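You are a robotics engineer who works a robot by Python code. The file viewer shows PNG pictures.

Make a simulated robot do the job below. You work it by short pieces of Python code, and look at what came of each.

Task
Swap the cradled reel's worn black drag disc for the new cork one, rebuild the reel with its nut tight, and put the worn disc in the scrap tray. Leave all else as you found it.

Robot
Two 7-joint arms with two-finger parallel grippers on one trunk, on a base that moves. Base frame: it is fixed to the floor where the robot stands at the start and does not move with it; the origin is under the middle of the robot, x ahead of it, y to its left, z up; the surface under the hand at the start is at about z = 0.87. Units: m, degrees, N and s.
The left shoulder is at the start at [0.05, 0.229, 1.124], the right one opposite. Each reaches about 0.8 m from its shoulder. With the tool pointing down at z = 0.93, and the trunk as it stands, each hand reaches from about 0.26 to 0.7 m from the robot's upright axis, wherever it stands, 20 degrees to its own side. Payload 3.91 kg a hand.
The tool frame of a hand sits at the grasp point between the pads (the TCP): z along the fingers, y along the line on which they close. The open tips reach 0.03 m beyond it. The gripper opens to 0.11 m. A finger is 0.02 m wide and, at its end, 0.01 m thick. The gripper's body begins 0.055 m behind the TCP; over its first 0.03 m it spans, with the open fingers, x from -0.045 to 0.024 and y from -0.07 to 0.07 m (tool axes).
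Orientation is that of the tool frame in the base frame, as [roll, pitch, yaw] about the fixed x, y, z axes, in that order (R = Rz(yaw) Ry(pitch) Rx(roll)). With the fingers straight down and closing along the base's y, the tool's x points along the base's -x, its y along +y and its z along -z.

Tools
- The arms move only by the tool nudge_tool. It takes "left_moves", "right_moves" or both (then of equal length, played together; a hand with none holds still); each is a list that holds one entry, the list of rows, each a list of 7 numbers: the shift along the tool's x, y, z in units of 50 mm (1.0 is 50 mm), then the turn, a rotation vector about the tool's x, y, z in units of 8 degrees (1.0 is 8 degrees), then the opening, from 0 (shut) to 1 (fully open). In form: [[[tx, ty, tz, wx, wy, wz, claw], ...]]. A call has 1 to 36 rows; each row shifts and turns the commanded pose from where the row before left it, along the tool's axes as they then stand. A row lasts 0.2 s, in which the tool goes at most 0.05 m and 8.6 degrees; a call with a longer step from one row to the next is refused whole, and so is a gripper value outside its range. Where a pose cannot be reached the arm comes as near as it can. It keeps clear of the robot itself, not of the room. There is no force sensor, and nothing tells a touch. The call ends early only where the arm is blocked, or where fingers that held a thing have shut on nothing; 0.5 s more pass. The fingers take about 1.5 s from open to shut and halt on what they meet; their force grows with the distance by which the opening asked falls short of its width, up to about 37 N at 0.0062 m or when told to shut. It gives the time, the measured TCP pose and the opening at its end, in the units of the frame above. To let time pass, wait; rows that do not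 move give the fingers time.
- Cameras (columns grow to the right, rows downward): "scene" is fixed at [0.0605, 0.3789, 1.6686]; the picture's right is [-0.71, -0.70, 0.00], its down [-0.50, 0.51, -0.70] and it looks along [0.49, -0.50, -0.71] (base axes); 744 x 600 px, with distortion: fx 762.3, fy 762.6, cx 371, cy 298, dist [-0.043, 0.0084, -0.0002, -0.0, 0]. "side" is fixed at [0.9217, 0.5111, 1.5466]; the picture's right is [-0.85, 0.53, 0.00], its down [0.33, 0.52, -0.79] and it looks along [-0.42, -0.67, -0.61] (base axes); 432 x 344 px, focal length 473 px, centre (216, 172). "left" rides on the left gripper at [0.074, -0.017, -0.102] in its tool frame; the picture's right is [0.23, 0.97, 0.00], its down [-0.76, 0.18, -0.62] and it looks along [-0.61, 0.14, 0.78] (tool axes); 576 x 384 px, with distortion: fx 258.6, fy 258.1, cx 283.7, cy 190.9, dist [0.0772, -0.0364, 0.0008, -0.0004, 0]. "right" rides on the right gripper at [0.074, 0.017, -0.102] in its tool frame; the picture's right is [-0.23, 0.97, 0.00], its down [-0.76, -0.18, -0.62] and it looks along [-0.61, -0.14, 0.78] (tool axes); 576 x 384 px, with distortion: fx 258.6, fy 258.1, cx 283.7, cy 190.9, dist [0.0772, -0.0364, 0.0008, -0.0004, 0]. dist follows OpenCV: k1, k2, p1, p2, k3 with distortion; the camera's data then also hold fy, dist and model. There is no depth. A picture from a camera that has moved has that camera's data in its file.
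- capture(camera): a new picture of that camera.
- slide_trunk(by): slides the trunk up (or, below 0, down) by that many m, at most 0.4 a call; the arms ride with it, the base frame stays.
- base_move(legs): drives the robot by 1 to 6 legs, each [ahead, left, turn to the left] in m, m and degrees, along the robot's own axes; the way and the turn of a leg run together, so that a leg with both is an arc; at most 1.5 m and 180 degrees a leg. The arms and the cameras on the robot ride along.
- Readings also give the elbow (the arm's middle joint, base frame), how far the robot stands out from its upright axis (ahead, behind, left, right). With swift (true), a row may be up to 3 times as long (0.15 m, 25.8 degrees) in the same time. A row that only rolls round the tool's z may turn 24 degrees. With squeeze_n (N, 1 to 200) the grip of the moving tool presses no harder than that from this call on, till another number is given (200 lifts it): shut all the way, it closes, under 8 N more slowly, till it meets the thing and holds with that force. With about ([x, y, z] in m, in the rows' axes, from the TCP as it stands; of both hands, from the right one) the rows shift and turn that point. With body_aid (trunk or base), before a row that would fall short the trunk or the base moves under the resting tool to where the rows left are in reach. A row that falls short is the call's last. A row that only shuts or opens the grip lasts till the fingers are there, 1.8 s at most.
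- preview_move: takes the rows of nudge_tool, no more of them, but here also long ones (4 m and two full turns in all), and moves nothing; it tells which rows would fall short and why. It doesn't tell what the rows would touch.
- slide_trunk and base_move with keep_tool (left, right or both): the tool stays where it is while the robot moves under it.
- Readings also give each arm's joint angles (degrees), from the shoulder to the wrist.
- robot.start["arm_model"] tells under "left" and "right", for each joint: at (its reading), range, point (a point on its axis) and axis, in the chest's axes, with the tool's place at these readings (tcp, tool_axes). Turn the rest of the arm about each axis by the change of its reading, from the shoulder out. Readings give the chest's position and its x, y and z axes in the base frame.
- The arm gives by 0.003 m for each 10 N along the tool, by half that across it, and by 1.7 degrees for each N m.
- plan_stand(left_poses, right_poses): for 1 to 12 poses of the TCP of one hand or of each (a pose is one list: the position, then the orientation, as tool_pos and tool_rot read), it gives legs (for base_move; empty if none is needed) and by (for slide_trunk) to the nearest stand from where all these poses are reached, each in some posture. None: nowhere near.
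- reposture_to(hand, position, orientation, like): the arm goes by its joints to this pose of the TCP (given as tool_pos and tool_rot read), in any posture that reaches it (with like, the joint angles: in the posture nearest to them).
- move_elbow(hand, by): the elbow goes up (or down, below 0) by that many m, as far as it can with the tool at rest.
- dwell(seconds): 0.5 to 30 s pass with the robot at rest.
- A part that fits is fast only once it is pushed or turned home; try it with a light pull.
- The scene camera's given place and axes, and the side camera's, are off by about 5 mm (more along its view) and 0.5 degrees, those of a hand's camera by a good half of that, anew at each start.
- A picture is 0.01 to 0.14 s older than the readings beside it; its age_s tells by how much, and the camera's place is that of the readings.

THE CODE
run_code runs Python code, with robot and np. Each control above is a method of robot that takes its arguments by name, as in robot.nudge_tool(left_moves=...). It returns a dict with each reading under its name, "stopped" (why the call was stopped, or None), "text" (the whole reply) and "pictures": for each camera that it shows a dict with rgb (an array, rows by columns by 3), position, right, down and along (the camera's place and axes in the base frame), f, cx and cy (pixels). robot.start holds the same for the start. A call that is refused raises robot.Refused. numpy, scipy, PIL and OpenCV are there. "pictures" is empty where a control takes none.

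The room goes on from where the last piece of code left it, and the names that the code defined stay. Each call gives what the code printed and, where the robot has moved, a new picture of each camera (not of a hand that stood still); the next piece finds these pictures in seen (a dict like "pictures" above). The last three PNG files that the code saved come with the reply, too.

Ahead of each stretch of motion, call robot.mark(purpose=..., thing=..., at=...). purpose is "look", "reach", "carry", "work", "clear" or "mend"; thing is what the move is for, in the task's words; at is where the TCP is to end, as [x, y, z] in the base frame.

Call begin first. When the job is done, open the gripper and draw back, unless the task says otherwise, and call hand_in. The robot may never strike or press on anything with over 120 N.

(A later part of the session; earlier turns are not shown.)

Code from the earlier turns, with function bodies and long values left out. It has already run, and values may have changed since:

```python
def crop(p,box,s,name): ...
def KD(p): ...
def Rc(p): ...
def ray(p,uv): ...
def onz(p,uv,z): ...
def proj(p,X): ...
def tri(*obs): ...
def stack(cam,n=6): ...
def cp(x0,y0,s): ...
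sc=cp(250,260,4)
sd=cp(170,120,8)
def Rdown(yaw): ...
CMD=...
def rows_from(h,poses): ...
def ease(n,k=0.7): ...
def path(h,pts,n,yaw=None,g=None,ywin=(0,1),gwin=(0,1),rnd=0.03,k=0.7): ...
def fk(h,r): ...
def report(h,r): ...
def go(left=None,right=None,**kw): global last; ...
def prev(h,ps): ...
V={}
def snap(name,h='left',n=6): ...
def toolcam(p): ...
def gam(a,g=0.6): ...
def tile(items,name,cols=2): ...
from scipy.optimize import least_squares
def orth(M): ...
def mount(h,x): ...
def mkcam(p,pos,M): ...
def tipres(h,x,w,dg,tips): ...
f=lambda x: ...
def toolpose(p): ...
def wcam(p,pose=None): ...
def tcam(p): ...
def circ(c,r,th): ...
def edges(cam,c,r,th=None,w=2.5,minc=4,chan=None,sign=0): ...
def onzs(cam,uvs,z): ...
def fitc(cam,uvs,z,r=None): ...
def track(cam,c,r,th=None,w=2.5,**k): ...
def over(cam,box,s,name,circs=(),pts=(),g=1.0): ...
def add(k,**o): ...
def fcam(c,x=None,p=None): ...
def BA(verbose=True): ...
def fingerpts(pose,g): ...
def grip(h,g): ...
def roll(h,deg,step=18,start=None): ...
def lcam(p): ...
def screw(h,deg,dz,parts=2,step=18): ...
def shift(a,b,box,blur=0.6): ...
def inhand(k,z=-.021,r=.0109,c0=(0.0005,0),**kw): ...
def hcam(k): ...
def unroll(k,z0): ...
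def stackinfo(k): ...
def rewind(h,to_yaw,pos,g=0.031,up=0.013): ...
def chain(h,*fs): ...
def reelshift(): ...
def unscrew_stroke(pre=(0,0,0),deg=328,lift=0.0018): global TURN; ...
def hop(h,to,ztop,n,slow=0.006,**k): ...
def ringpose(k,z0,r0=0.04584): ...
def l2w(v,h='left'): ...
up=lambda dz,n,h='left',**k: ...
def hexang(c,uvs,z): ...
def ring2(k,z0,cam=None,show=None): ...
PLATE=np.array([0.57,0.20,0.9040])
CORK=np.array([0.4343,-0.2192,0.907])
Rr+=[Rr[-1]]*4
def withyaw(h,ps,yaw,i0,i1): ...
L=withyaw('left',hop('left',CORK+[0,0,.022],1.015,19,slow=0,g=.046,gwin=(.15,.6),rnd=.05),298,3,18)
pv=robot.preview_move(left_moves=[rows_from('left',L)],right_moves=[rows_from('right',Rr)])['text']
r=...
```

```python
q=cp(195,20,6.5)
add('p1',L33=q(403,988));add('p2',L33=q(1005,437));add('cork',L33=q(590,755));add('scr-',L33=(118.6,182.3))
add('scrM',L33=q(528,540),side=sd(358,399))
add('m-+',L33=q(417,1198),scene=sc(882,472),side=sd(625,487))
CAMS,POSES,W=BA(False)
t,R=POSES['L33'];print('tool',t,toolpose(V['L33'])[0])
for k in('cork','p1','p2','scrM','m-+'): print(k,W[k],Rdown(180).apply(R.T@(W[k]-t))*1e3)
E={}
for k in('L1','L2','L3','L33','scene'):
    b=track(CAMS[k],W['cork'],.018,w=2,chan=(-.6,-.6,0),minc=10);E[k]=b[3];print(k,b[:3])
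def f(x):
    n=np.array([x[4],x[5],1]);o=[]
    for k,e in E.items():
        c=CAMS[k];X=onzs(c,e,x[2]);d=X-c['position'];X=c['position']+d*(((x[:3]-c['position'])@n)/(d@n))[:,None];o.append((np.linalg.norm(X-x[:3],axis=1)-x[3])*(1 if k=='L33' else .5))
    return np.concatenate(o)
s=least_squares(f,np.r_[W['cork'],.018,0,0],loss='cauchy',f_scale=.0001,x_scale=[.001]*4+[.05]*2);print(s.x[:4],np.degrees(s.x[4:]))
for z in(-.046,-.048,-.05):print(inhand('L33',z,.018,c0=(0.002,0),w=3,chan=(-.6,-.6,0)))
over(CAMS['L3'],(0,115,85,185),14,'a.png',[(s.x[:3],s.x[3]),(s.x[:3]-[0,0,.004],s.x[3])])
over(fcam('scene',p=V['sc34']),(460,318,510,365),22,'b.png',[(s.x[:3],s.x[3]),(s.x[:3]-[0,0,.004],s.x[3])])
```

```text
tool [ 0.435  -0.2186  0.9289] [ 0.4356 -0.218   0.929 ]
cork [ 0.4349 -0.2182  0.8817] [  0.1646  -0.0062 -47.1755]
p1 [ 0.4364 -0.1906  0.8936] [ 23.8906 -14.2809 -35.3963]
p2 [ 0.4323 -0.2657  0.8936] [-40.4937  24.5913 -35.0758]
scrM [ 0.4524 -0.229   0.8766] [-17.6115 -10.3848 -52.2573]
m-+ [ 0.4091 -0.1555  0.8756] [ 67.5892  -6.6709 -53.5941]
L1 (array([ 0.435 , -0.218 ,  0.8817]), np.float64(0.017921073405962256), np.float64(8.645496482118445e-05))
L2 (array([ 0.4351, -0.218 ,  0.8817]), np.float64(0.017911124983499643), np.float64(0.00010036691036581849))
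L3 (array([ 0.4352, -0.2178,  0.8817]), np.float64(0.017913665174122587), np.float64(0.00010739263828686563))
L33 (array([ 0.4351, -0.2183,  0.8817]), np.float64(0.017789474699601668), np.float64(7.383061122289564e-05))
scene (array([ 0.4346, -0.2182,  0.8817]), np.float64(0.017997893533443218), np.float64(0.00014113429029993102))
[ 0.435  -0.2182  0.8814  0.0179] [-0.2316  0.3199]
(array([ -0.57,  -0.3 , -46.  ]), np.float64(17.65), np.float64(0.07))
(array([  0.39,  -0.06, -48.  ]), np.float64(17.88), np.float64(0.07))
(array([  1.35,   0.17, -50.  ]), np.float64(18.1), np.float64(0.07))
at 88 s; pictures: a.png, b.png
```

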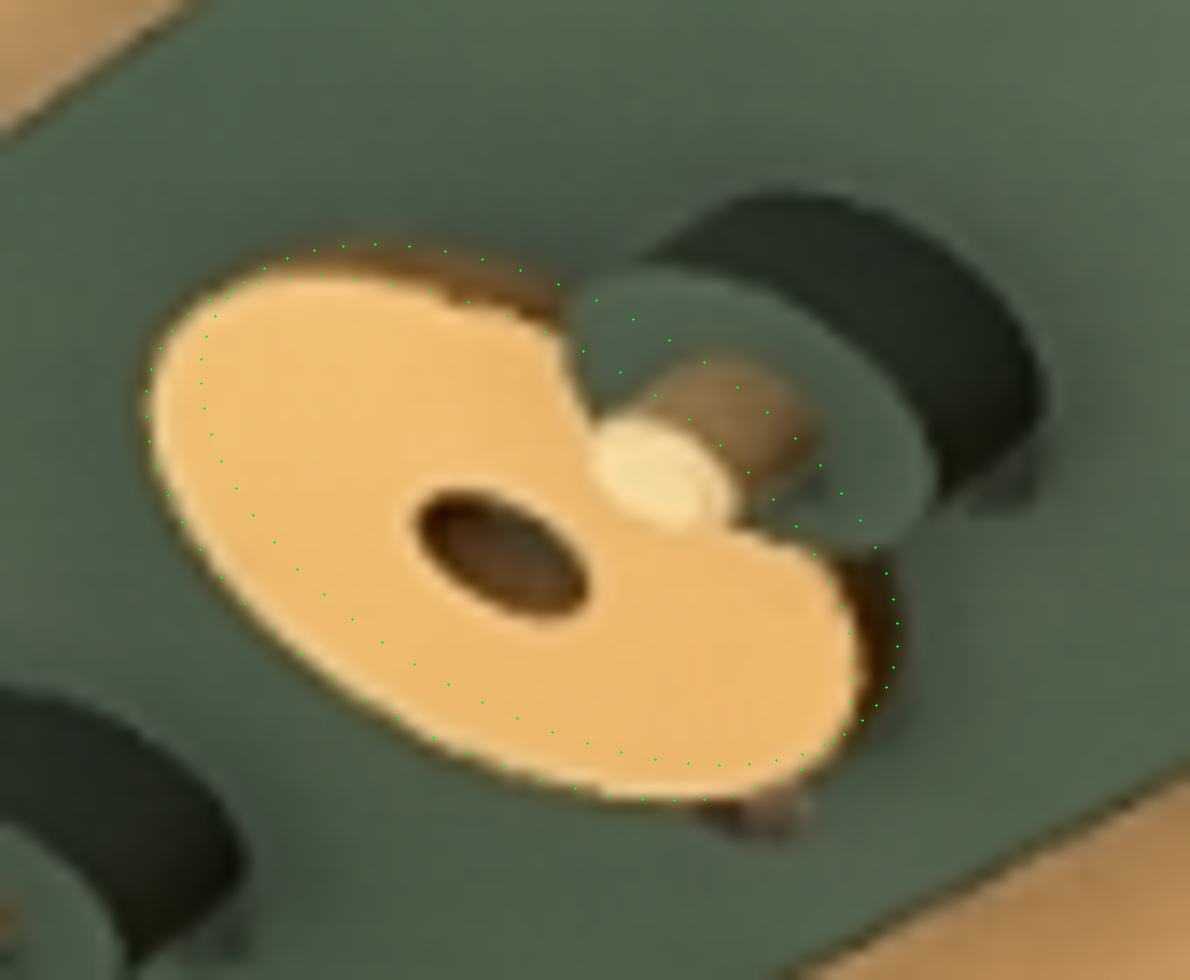

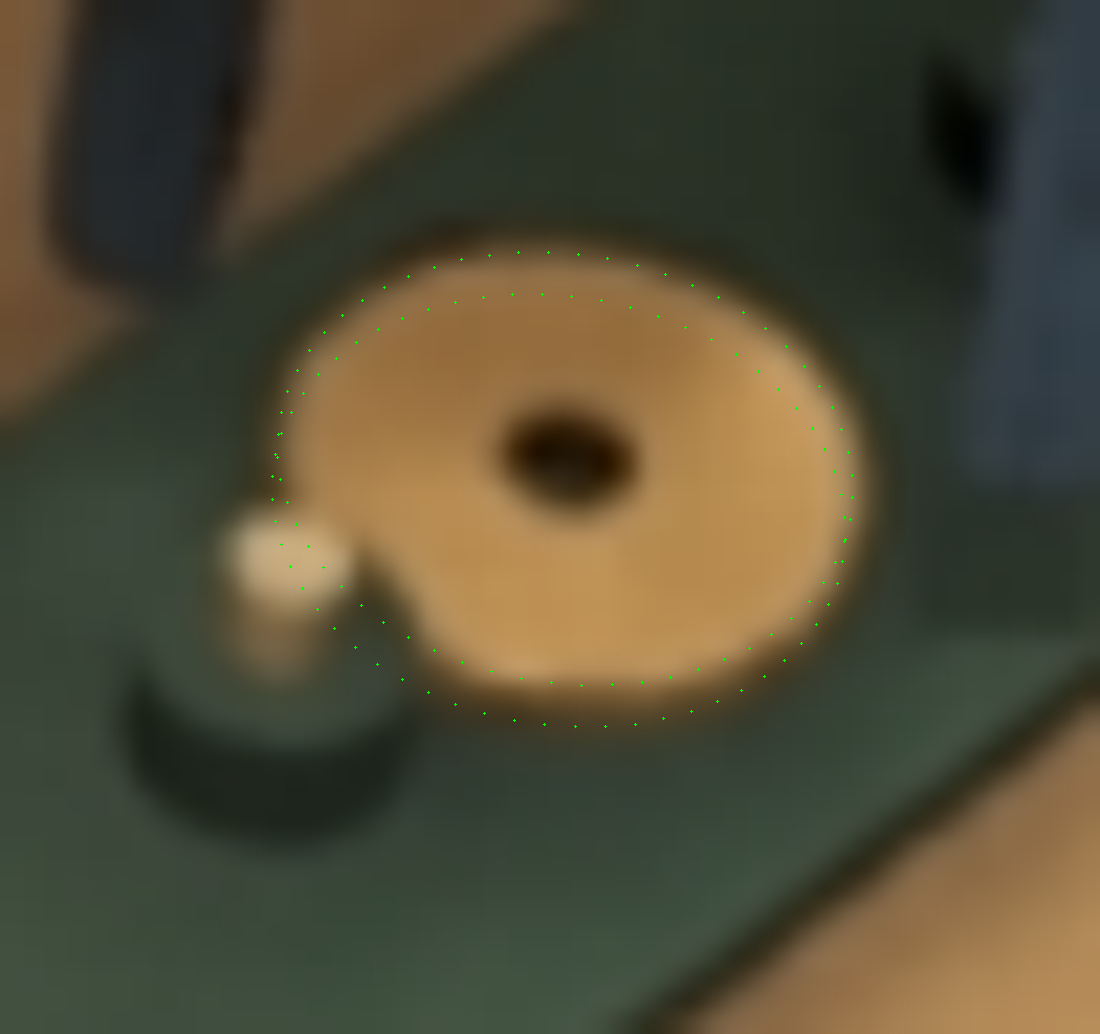

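```python
t=CMD['left']['p']+l2w([.0005,0,-.0214])
r=go(left=path('left',[t],5,g=.042,k=.9));p=snap('L34')
for z in(-.025,-.026,-.027,-.028):print(inhand('L34',z,.018,c0=(0.0,0),w=3,chan=(-.6,-.6,0)))
print(toolpose(p)[0])
crop(gam(p['rgb'],.8),(215,80,365,210),7,'a.png')
```

```text
left t 89.1 stop None cmd [ 0.4341 -0.2188  0.9076] yaw 298.0 | meas-cmd mm [3.3 0.6 0.5] fk-cmd [ 1.  -0.3  0.4] rot err [0.22 0.01 0.1 ] gap 0.0429 q [96.7, -3.8, -102.6, 79.8, -81.0, 78.6, 20.3] chest [0.018, -0.1177, 1.1233]
(array([  0.2 ,   0.31, -25.  ]), np.float64(17.6), np.float64(0.11))
(array([  0.76,   0.45, -26.  ]), np.float64(17.73), np.float64(0.12))
(array([  1.32,   0.58, -27.  ]), np.float64(17.86), np.float64(0.11))
(array([  1.89,   0.73, -28.  ]), np.float64(18.0), np.float64(0.12))
[ 0.4361 -0.2186  0.9081]
at 89 s; pictures: scene, left, side, a.png
```

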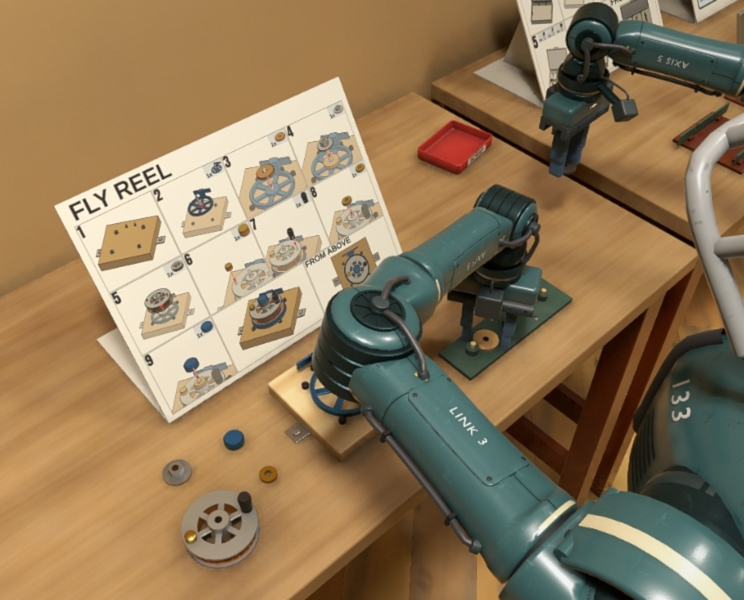

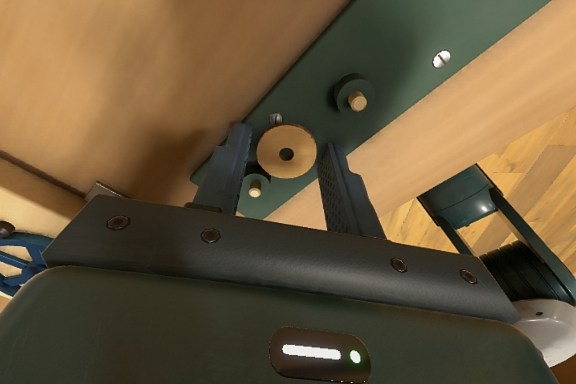

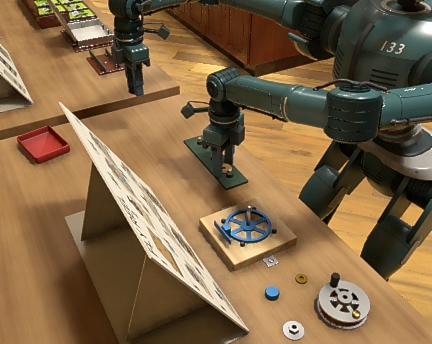

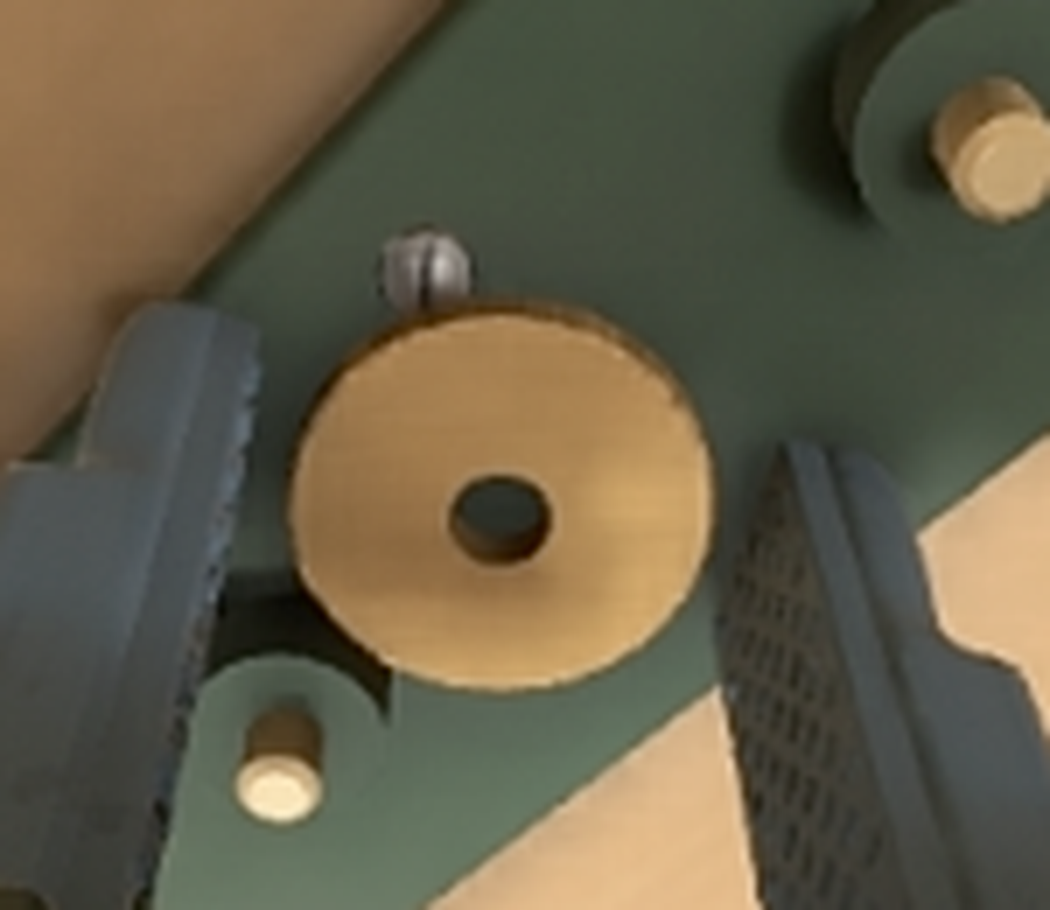

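```python
t=CMD['left']['p']+l2w([.0011,.0005,-.0008])
r=go(left=chain('left',lambda:path('left',[t],1),lambda:grip('left',0)));p=snap('L35')
print(inhand('L35',-.0265,.018,c0=(0.0,0),w=3,chan=(-.6,-.6,0)))
if 0.033<r['left_finger_gap']<0.0375:
    robot.mark(purpose='carry',thing='new cork disc',at=[0.5055,-0.0208,0.9285])
    L=withyaw('left',chain('left',up(.008,1),lambda:hop('left',[0.5046,-0.0214,0.9795],1.005,14,slow=.004,rnd=.025)),416,2,16)
    r=go(left=L);p=snap('L36');V['sc36'],V['sd36']=stack('scene'),stack('side')
    print(inhand('L36',-.0265,.018,c0=(0.0,0),w=2),inhand('L36',-.0265,.0043,c0=(0.0,0),w=2))
    for k,z in(('L28',-.038),('L30',-.09),('L36',-.082)):print(k,ringpose(k,z)*1e3,ring2(k,z)*1e3,toolpose(V[k])[0])
    crop(gam(p['rgb'],.8),(205,30,375,200),7,'a.png')
    tile([(gam(V['sc36']['rgb'],.7),(305,340,395,425),7.6),(gam(V['sd36']['rgb'],.7),(225,190,275,240),13)],'c.png',2)
```

```text
left t 89.8 stop None cmd [ 0.4331 -0.218   0.9068] yaw 298.0 | meas-cmd mm [0.7 0.2 1.9] fk-cmd [ 0.3 -0.   0.8] rot err [-0.09 -0.05  0.1 ] gap 0.0347 q [96.7, -3.4, -102.6, 80.6, -81.2, 78.3, 20.8] chest [0.018, -0.1178, 1.1233]
(array([  0.58,   0.11, -26.5 ]), np.float64(17.91), np.float64(0.08))
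left t 93.7 stop None cmd [ 0.5046 -0.0214  0.9795] yaw 416.0 | meas-cmd mm [-0.4  0.8 -0.4] fk-cmd [-1.1  0.7 -0.3] rot err [ 0.08 -0.06 -0.  ] gap 0.0347 q [110.9, 25.6, -110.6, 91.0, -71.1, 79.1, 116.5] chest [0.0181, -0.1177, 1.1237]
(array([ -0.24,  -0.29, -26.5 ]), np.float64(18.45), np.float64(0.18)) (array([  0.83,   0.13, -26.5 ]), np.float64(4.43), np.float64(0.06))
L28 [  0.7535  -0.6034 -38.5509] [  1.3363  -0.777  -39.9492] [ 0.5062 -0.0205  0.9361]
L30 [  0.0332  -0.1025 -91.0408] [  0.4376  -0.137  -92.6433] [ 0.5058 -0.021   0.9891]
L36 [ -0.8915   1.1555 -82.7017] [ -0.475    1.1119 -83.8188] [ 0.504  -0.0208  0.9794]
at 94 s; pictures: scene, left, side, a.png, c.png
```

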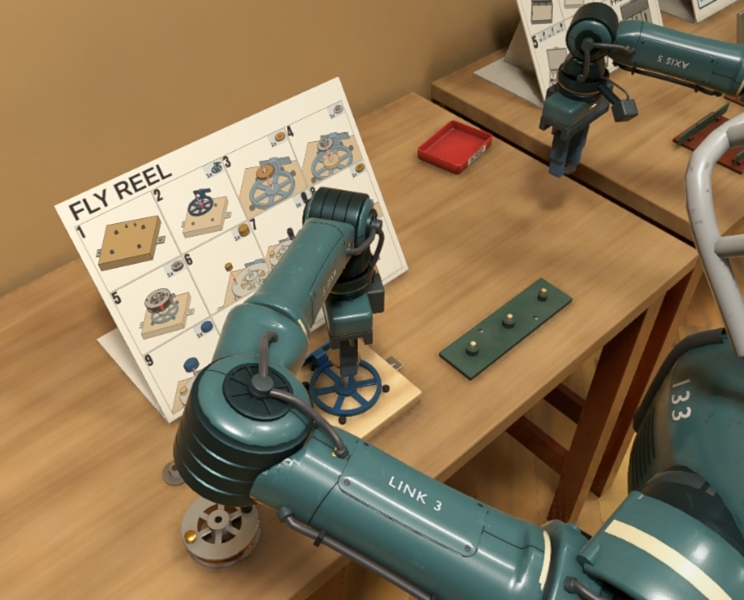

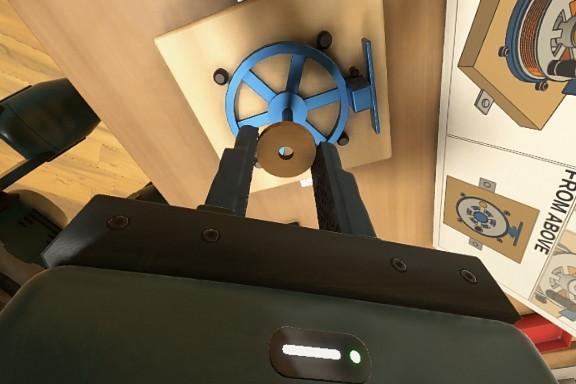

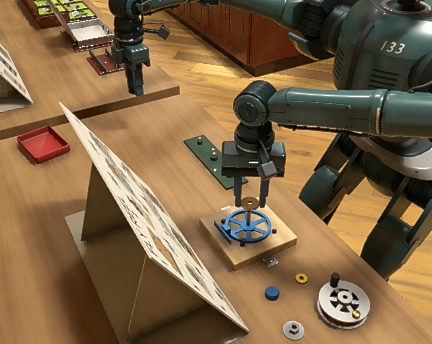

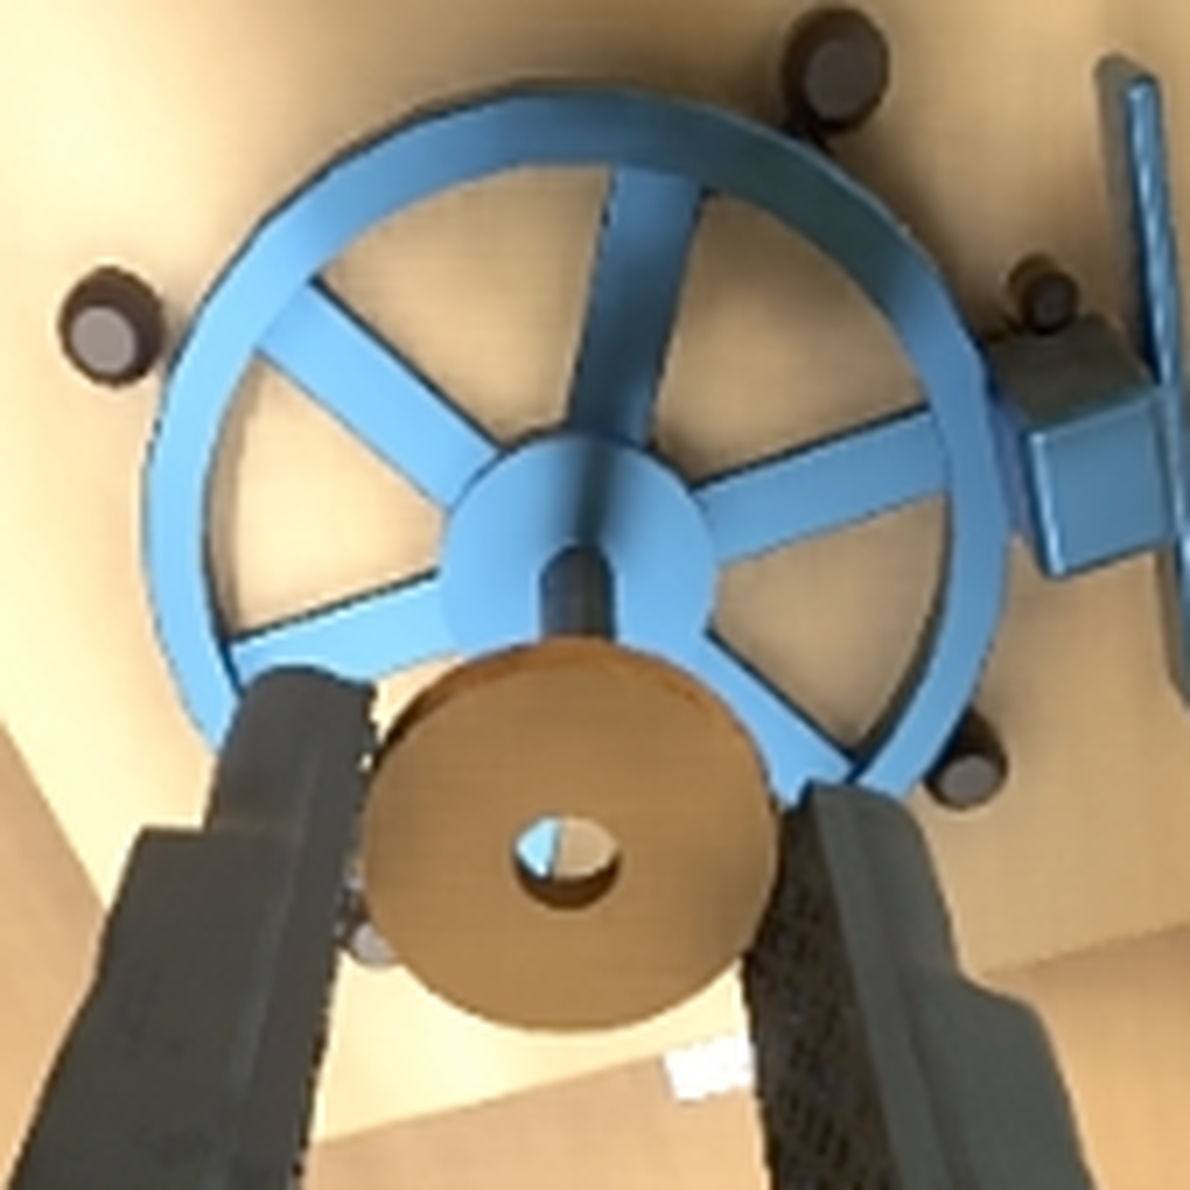

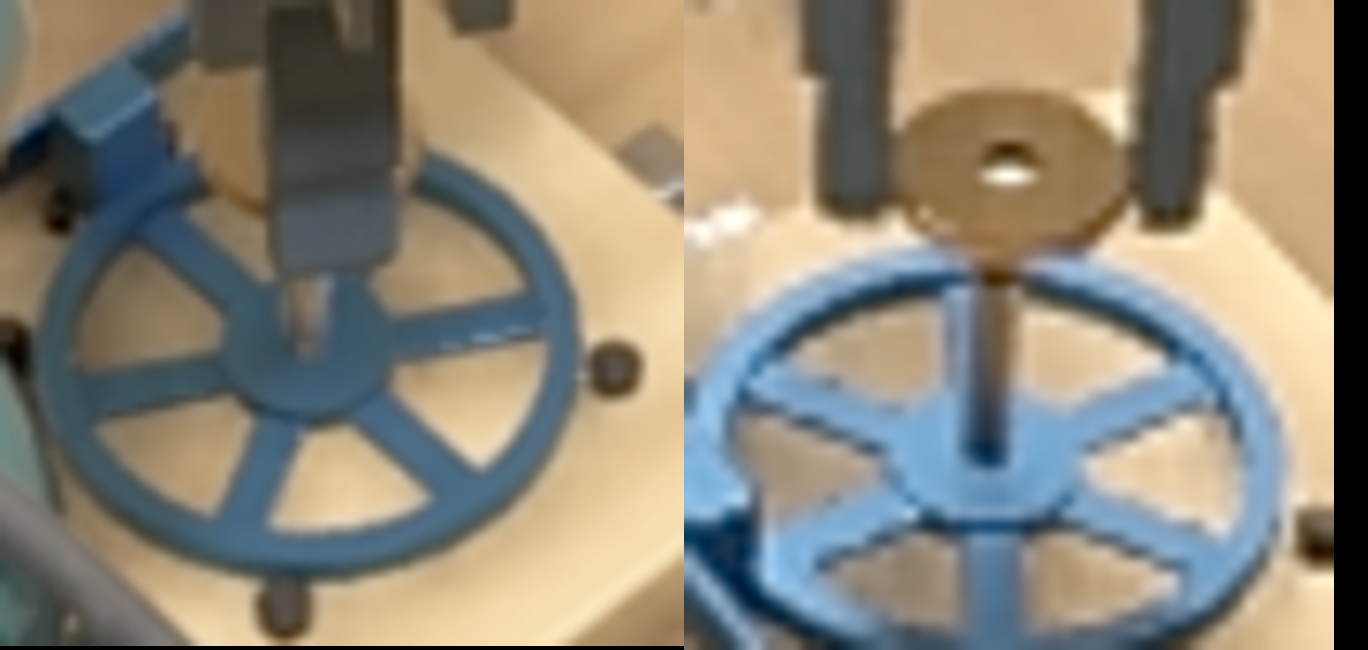

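```python
c0=CMD['left']['p'];d=l2w([-.0018,.0008,0])
r=go(left=[(c0+d*a+[0,0,-z],CMD['left']['R'],0) for a,z in((1,.001),(1,.004),(1,.007),(1,.0105))]);p=snap('L37')
print(ringpose('L37',-.072)*1e3,inhand('L37',-.0265,.0043,c0=(0.0006,0),w=1.2))
crop(gam(p['rgb'],.8),(245,90,330,190),11,'a.png')
```

```text
left t 95.0 stop None cmd [ 0.5063 -0.0204  0.969 ] yaw 416.0 | meas-cmd mm [2.4 0.3 0.4] fk-cmd [ 1.9  1.  -0.5] rot err [ 0.08 -0.06 -0.1 ] gap 0.0347 q [109.6, 25.4, -111.0, 90.1, -72.0, 78.3, 115.9] chest [0.0181, -0.1178, 1.1237]
[  1.6905  -1.3247 -71.3166] (array([  0.82,   0.15, -26.5 ]), np.float64(4.4), np.float64(0.06))
at 95 s; pictures: scene, left, side, a.png
```

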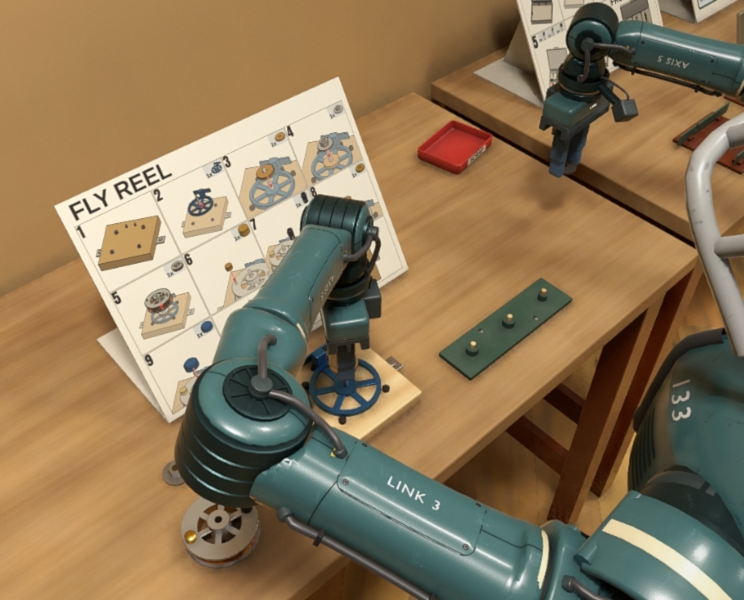

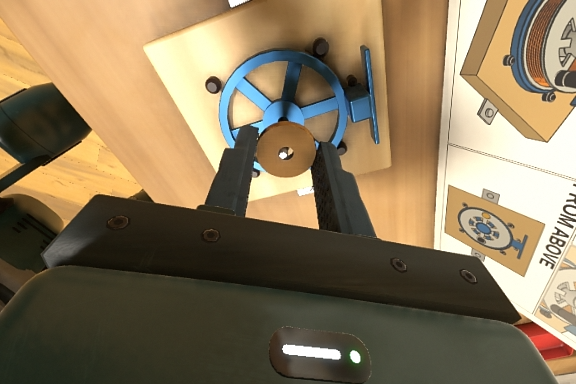

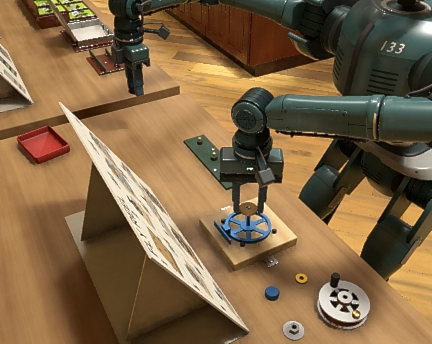

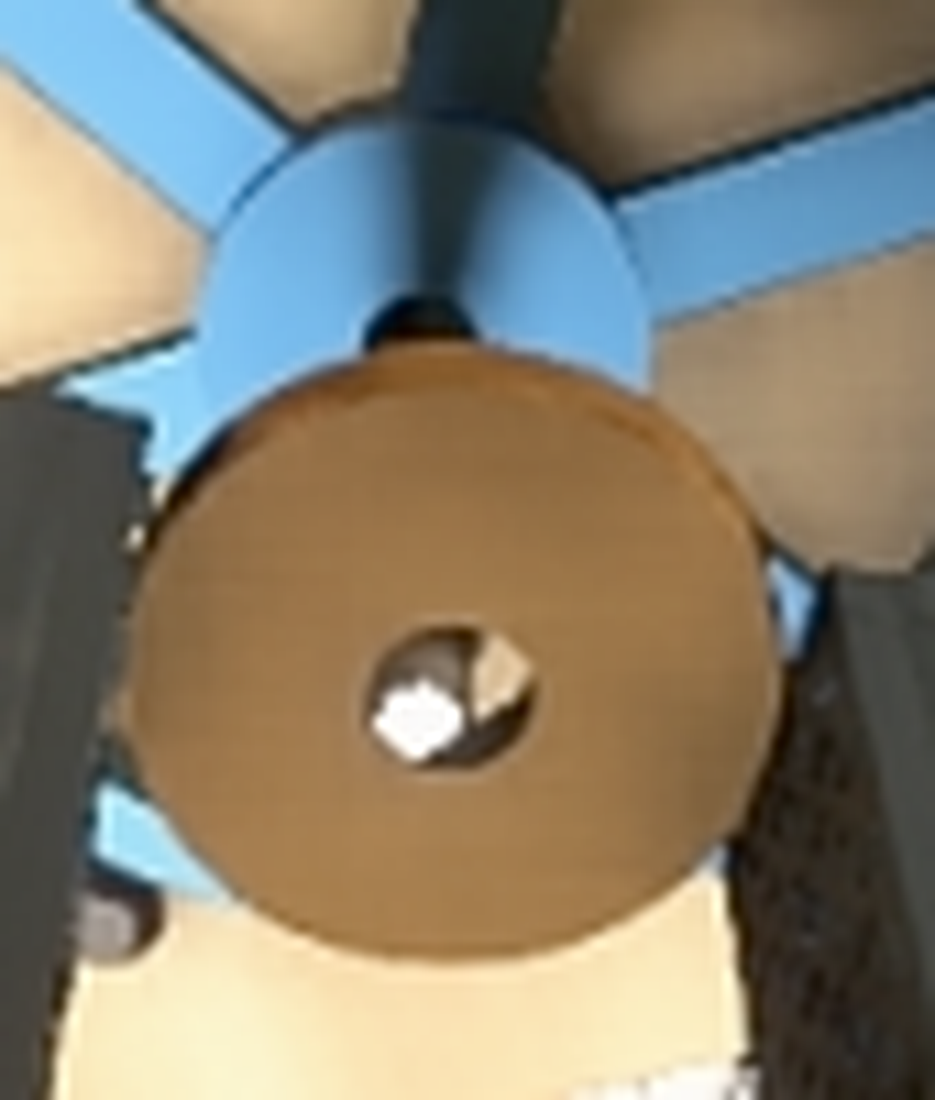

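```python
def ease_down(d,zs,h='left',yaw=None):
    c=CMD[h];d=l2w([*d,0],h);R=c['R'] if yaw is None else Rdown(yaw)
    return [(c['p']+d+[0,0,-z],R,c['g']) for z in zs]
r=go(left=ease_down((.0004,-.0011),(.0005,.002,.004,.006,.008)));p=snap('L38')
print(ringpose('L38',-.064)*1e3)
crop(gam(p['rgb'],.8),(245,90,330,190),8,'a.png')
```

```text
left t 96.3 stop None cmd [ 0.5051 -0.0201  0.961 ] yaw 416.0 | meas-cmd mm [1.5 0.2 0.2] fk-cmd [ 1.6  0.7 -0.1] rot err [ 0.08 -0.06 -0.1 ] gap 0.0346 q [109.0, 25.5, -111.4, 90.7, -72.7, 77.4, 116.4] chest [0.0181, -0.1177, 1.1237]
[  0.6819  -0.2037 -64.191 ]
at 96 s; pictures: scene, left, side, a.png
```

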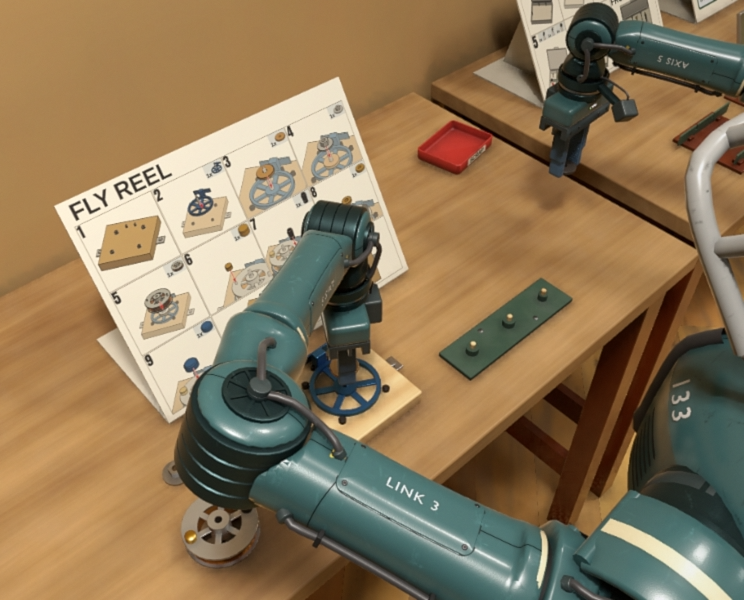

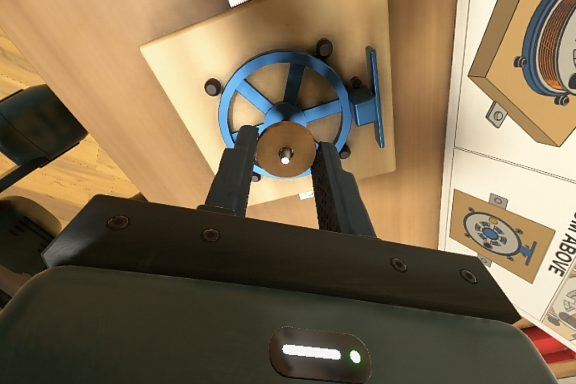

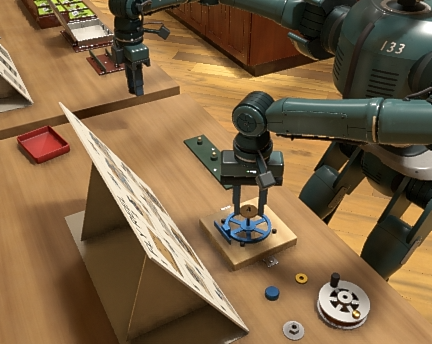

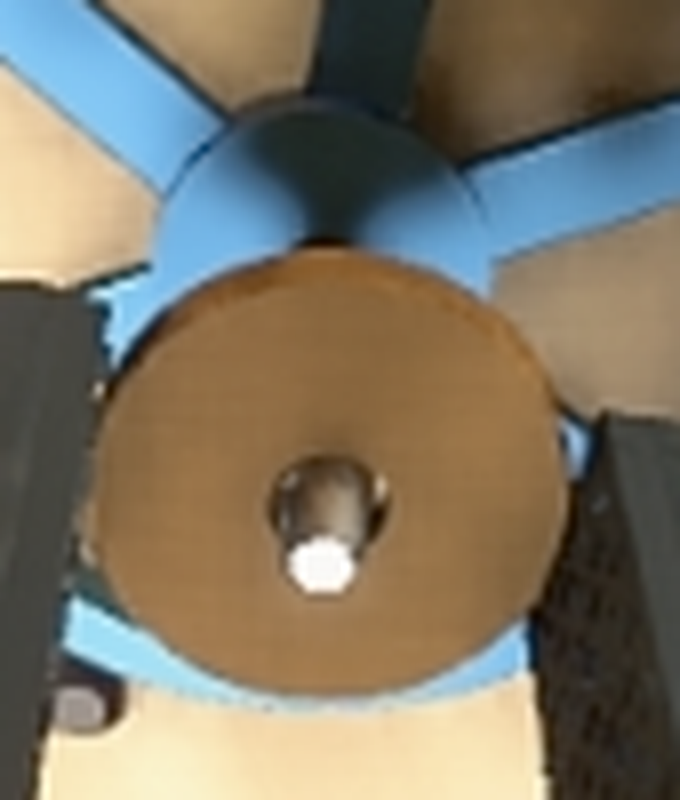

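```python
c0=CMD['left']['p']
r=go(left=path('left',[[c0[0],c0[1],0.9272]],9,k=.9));p=snap('L39');V['sc39'],V['sd39']=stack('scene'),stack('side')
print(ringpose('L39',-.031)*1e3,ring2('L39',-.031)*1e3,toolpose(p)[0])
tile([(gam(V['L38']['rgb'],.8),(195,35,375,215),3.8),(gam(V['L39']['rgb'],.8),(195,35,375,215),3.8),(gam(V['sc39']['rgb'],.7),(305,340,395,425),7.6),(gam(V['sd39']['rgb'],.7),(215,190,285,255),9.7)],'c.png',2)
```

```text
left t 98.4 stop None cmd [ 0.5051 -0.0201  0.9272] yaw 416.0 | meas-cmd mm [-0.   1.1  0.3] fk-cmd [-0.6  0.6  0.7] rot err [ 0.08 -0.06 -0.1 ] gap 0.0347 q [105.9, 25.4, -113.0, 91.5, -75.5, 74.0, 117.4] chest [0.018, -0.1178, 1.1238]
[  0.8082   0.7485 -30.4686] [  1.3975   0.634  -31.5105] [ 0.5047 -0.019   0.9277]
at 98 s; pictures: scene, left, side, c.png
```

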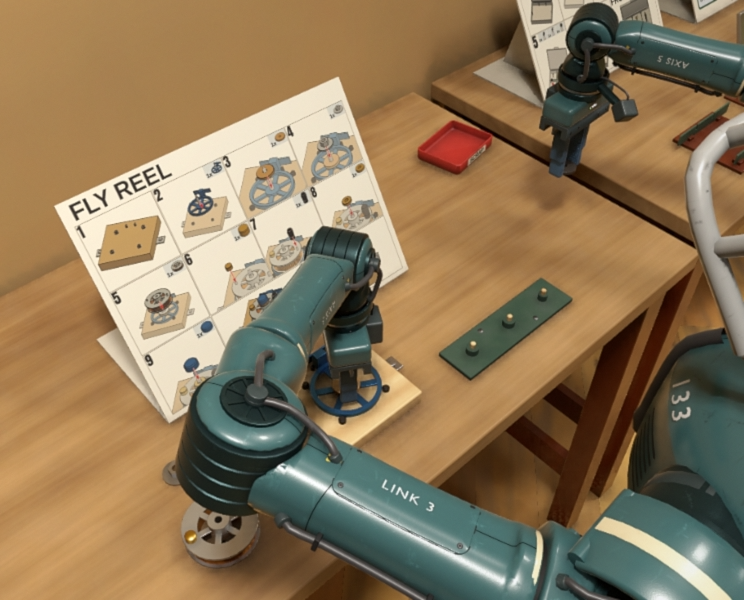

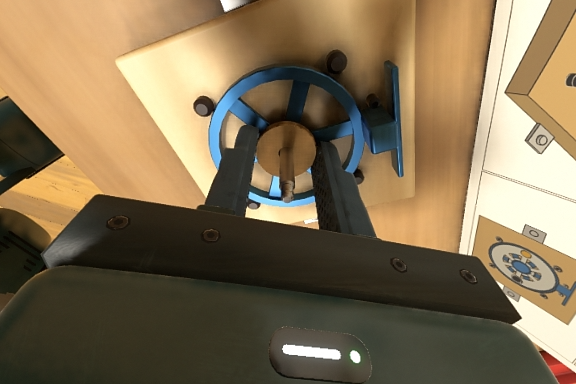

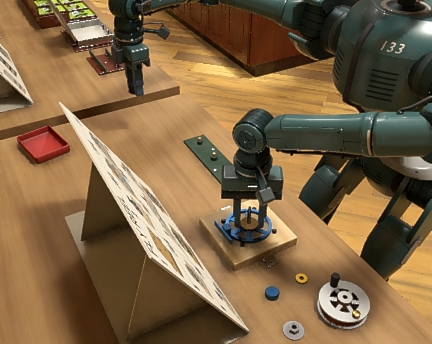

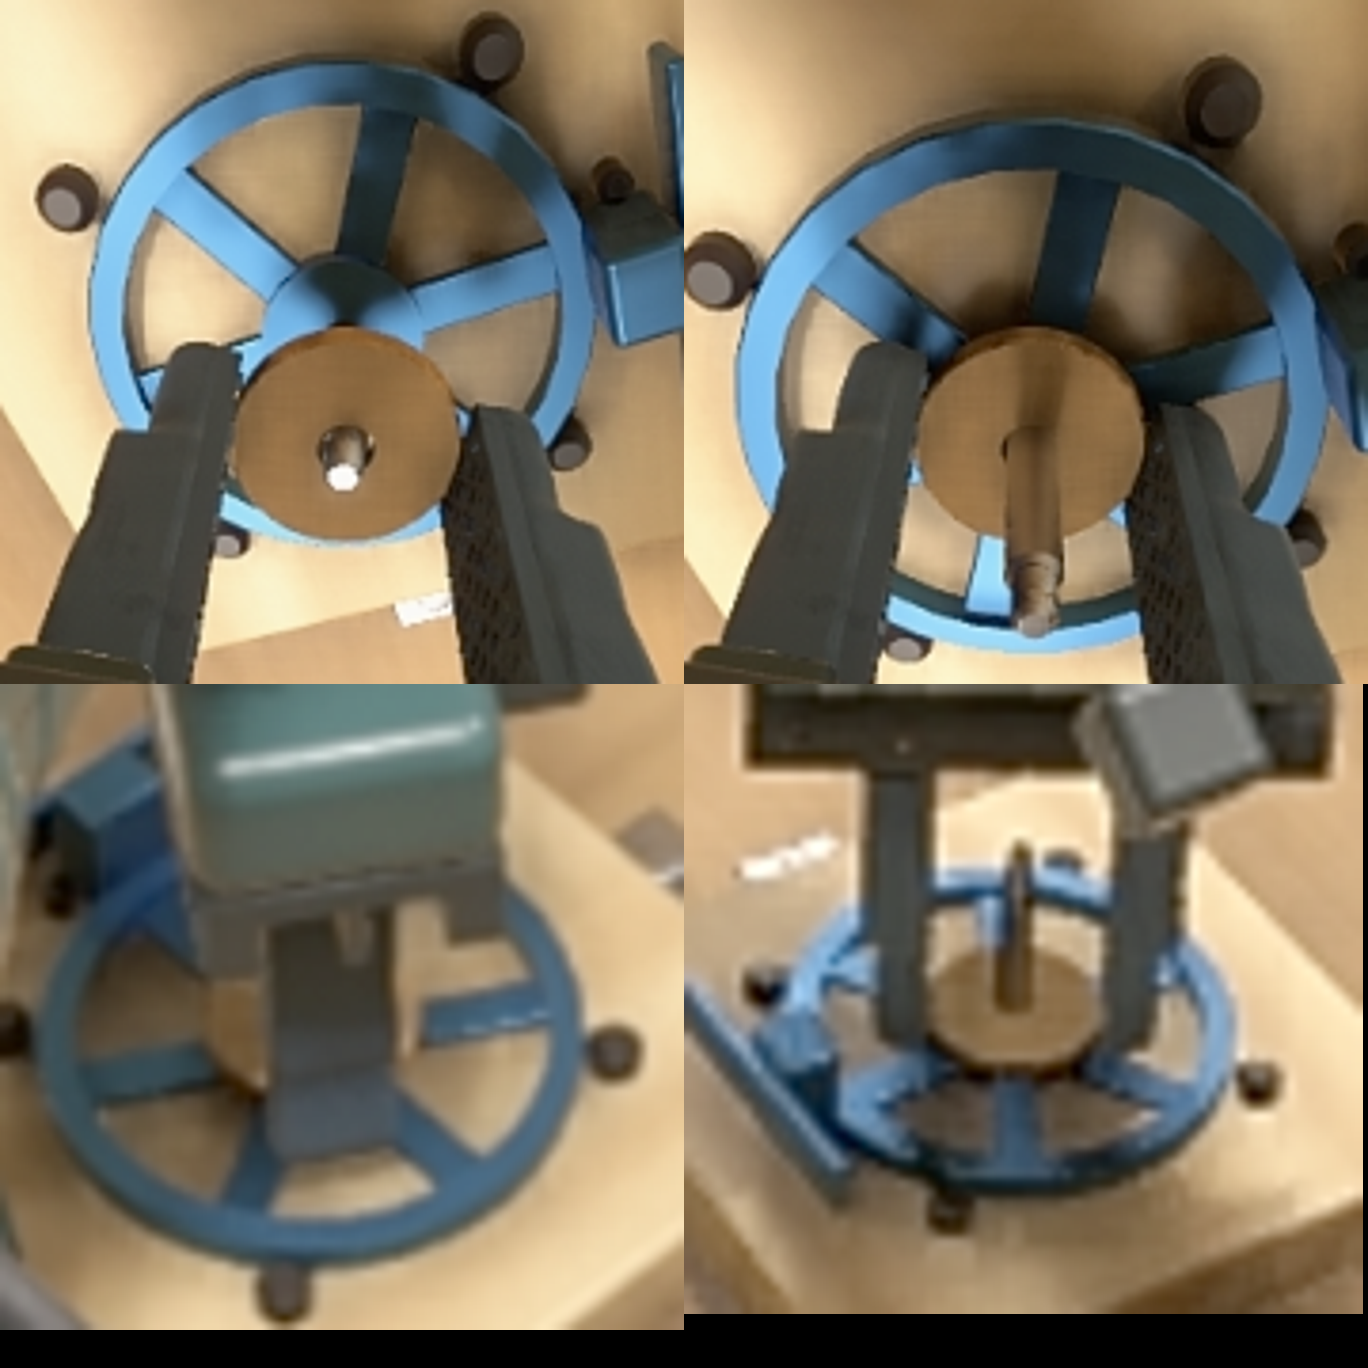

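```python
robot.mark(purpose='clear',thing='new cork disc',at=[0.505,-0.02,0.99])
r=go(left=grip('left',0.043));snap('L40');print('cork moved px',shift(V['L39']['rgb'],V['L40']['rgb'],(268,116,308,140)))
robot.mark(purpose='reach',thing='grey drive plate',at=PLATE.tolist())
r=go(left=hop('left',PLATE+l2w([.0005,0,-.0003]),1.01,14,g=.028,gwin=(.35,.7),rnd=.025));p=snap('L41');V['sc41'],V['sd41']=stack('scene'),stack('side')
print(inhand('L41',-.022,.0043,w=3),inhand('L41',-.0315,.0175,w=2.5),inhand('L32',-.0315,.0175,w=2.5),toolpose(p)[0],toolpose(V['L32'])[0])
tile([(gam(V['L40']['rgb'],.8),(225,85,345,205),3.8),(gam(V['L41']['rgb'],.8),(225,85,345,205),3.8),(gam(V['sc41']['rgb'],.7),(305,340,395,425),5),(gam(V['sd31']['rgb'],.7),(225,200,275,250),9),(gam(V['sd41']['rgb'],.7),(225,200,275,250),9),(gam(V['sc31']['rgb'],.7),(305,340,395,425),5)],'c.png',3)
```

```text
left t 99.0 stop None cmd [ 0.5051 -0.0201  0.9272] yaw 416.0 | meas-cmd mm [-0.   1.4 -0.7] fk-cmd [-0.6  0.9 -0.8] rot err [ 0.08 -0.06 -0.1 ] gap 0.0426 q [105.8, 25.4, -113.1, 91.5, -75.6, 73.9, 117.5] chest [0.0181, -0.1178, 1.1237]
cork moved px (array([0.42, 0.94]), 0.89)
left t 102.5 stop None cmd [0.5697 0.1996 0.9037] yaw 416.0 | meas-cmd mm [-0.   0.7 -0.6] fk-cmd [-1.6  2.  -1.2] rot err [ 0.3  -0.08  0.  ] gap 0.0287 q [101.8, 44.9, -115.7, 75.2, -77.4, 75.7, 83.1] chest [0.018, -0.1177, 1.1234]
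(array([ -1.23,   0.65, -22.  ]), np.float64(4.19), np.float64(0.06)) (array([ -0.81,   0.64, -31.5 ]), np.float64(17.56), np.float64(0.1)) (array([  0.44,  -0.08, -31.5 ]), np.float64(17.48), np.float64(0.07)) [0.5686 0.2006 0.9029] [0.5698 0.2023 0.9037]
at 103 s; pictures: scene, left, side, c.png
```

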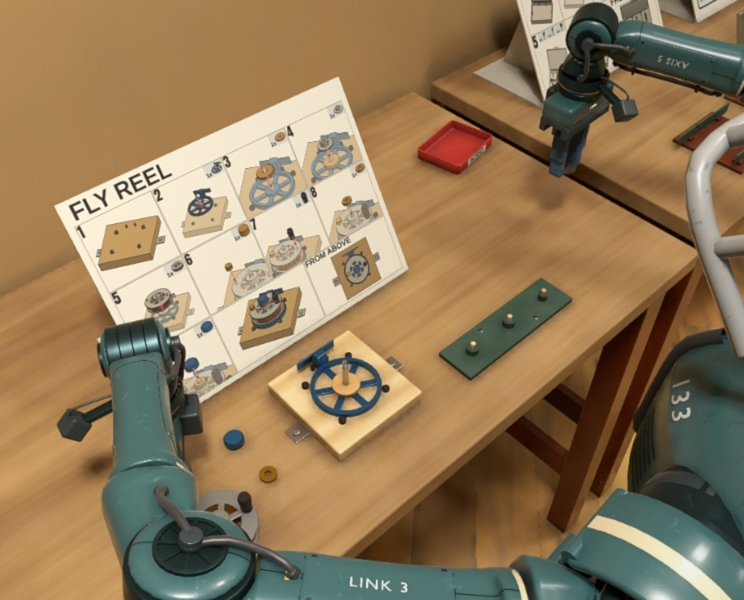

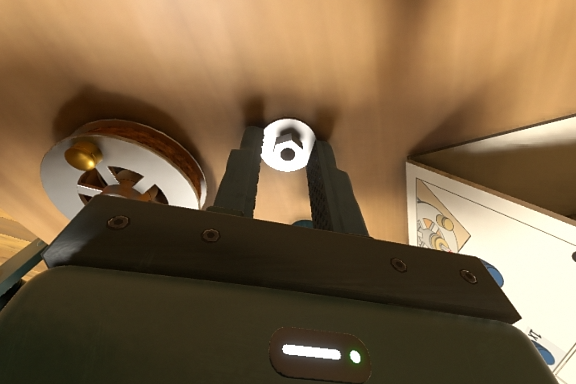

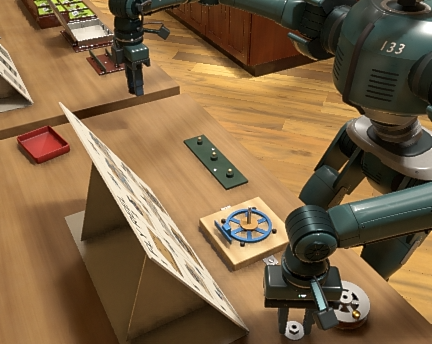

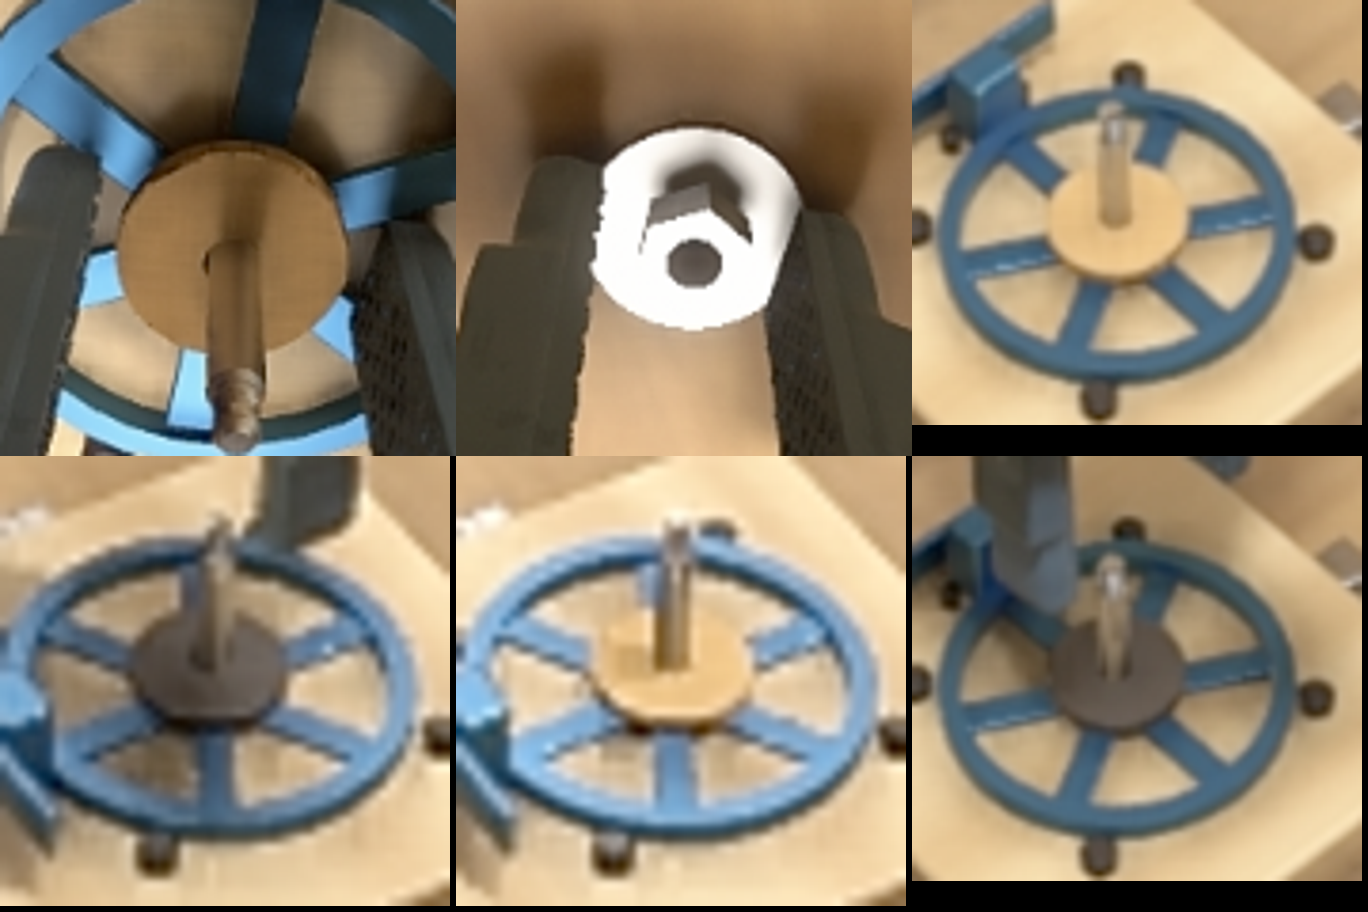

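```python
t=CMD['left']['p']+l2w([-.001,.0005,0])
r=go(left=chain('left',lambda:path('left',[t],1,g=.024),lambda:grip('left',0)));snap('L42');print(inhand('L42',-.022,.0043,w=3))
if 0.014<r['left_finger_gap']<0.016:
    robot.mark(purpose='carry',thing='grey drive plate',at=[0.505,-0.020,0.936])
    r=go(left=chain('left',up(.008,1),lambda:hop('left',[0.5048,-0.0207,0.9825],1.01,11,slow=.004,rnd=.03)));p=snap('L43')
    print(inhand('L43',-.022,.0043,w=3),ringpose('L43',-.085)*1e3,toolpose(p)[0])
    crop(gam(p['rgb'],.8),(205,30,375,200),5,'a.png')
```

```text
left t 103.2 stop None cmd [0.5707 0.2001 0.9037] yaw 416.0 | meas-cmd mm [-0.4  1.1 -0.9] fk-cmd [-1.1  0.9 -1.1] rot err [ 0.3  -0.08  0.  ] gap 0.0148 q [101.7, 44.6, -115.6, 74.8, -77.4, 75.8, 82.9] chest [0.0181, -0.1177, 1.1234]
(array([  0.28,   0.06, -22.  ]), np.float64(4.22), np.float64(0.07))
left t 106.3 stop None cmd [ 0.5048 -0.0207  0.9825] yaw 416.0 | meas-cmd mm [-0.3  0.1 -1. ] fk-cmd [-0.1  1.1 -0.5] rot err [-0.03  0.14 -0.  ] gap 0.0148 q [111.2, 25.7, -110.6, 90.7, -70.7, 79.3, 116.1] chest [0.0182, -0.1177, 1.1238]
(array([  0.29,   0.07, -22.  ]), np.float64(4.23), np.float64(0.07)) [ -0.5411   0.3643 -86.5324] [ 0.5044 -0.0204  0.982 ]
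at 106 s; pictures: scene, left, side, a.png
```

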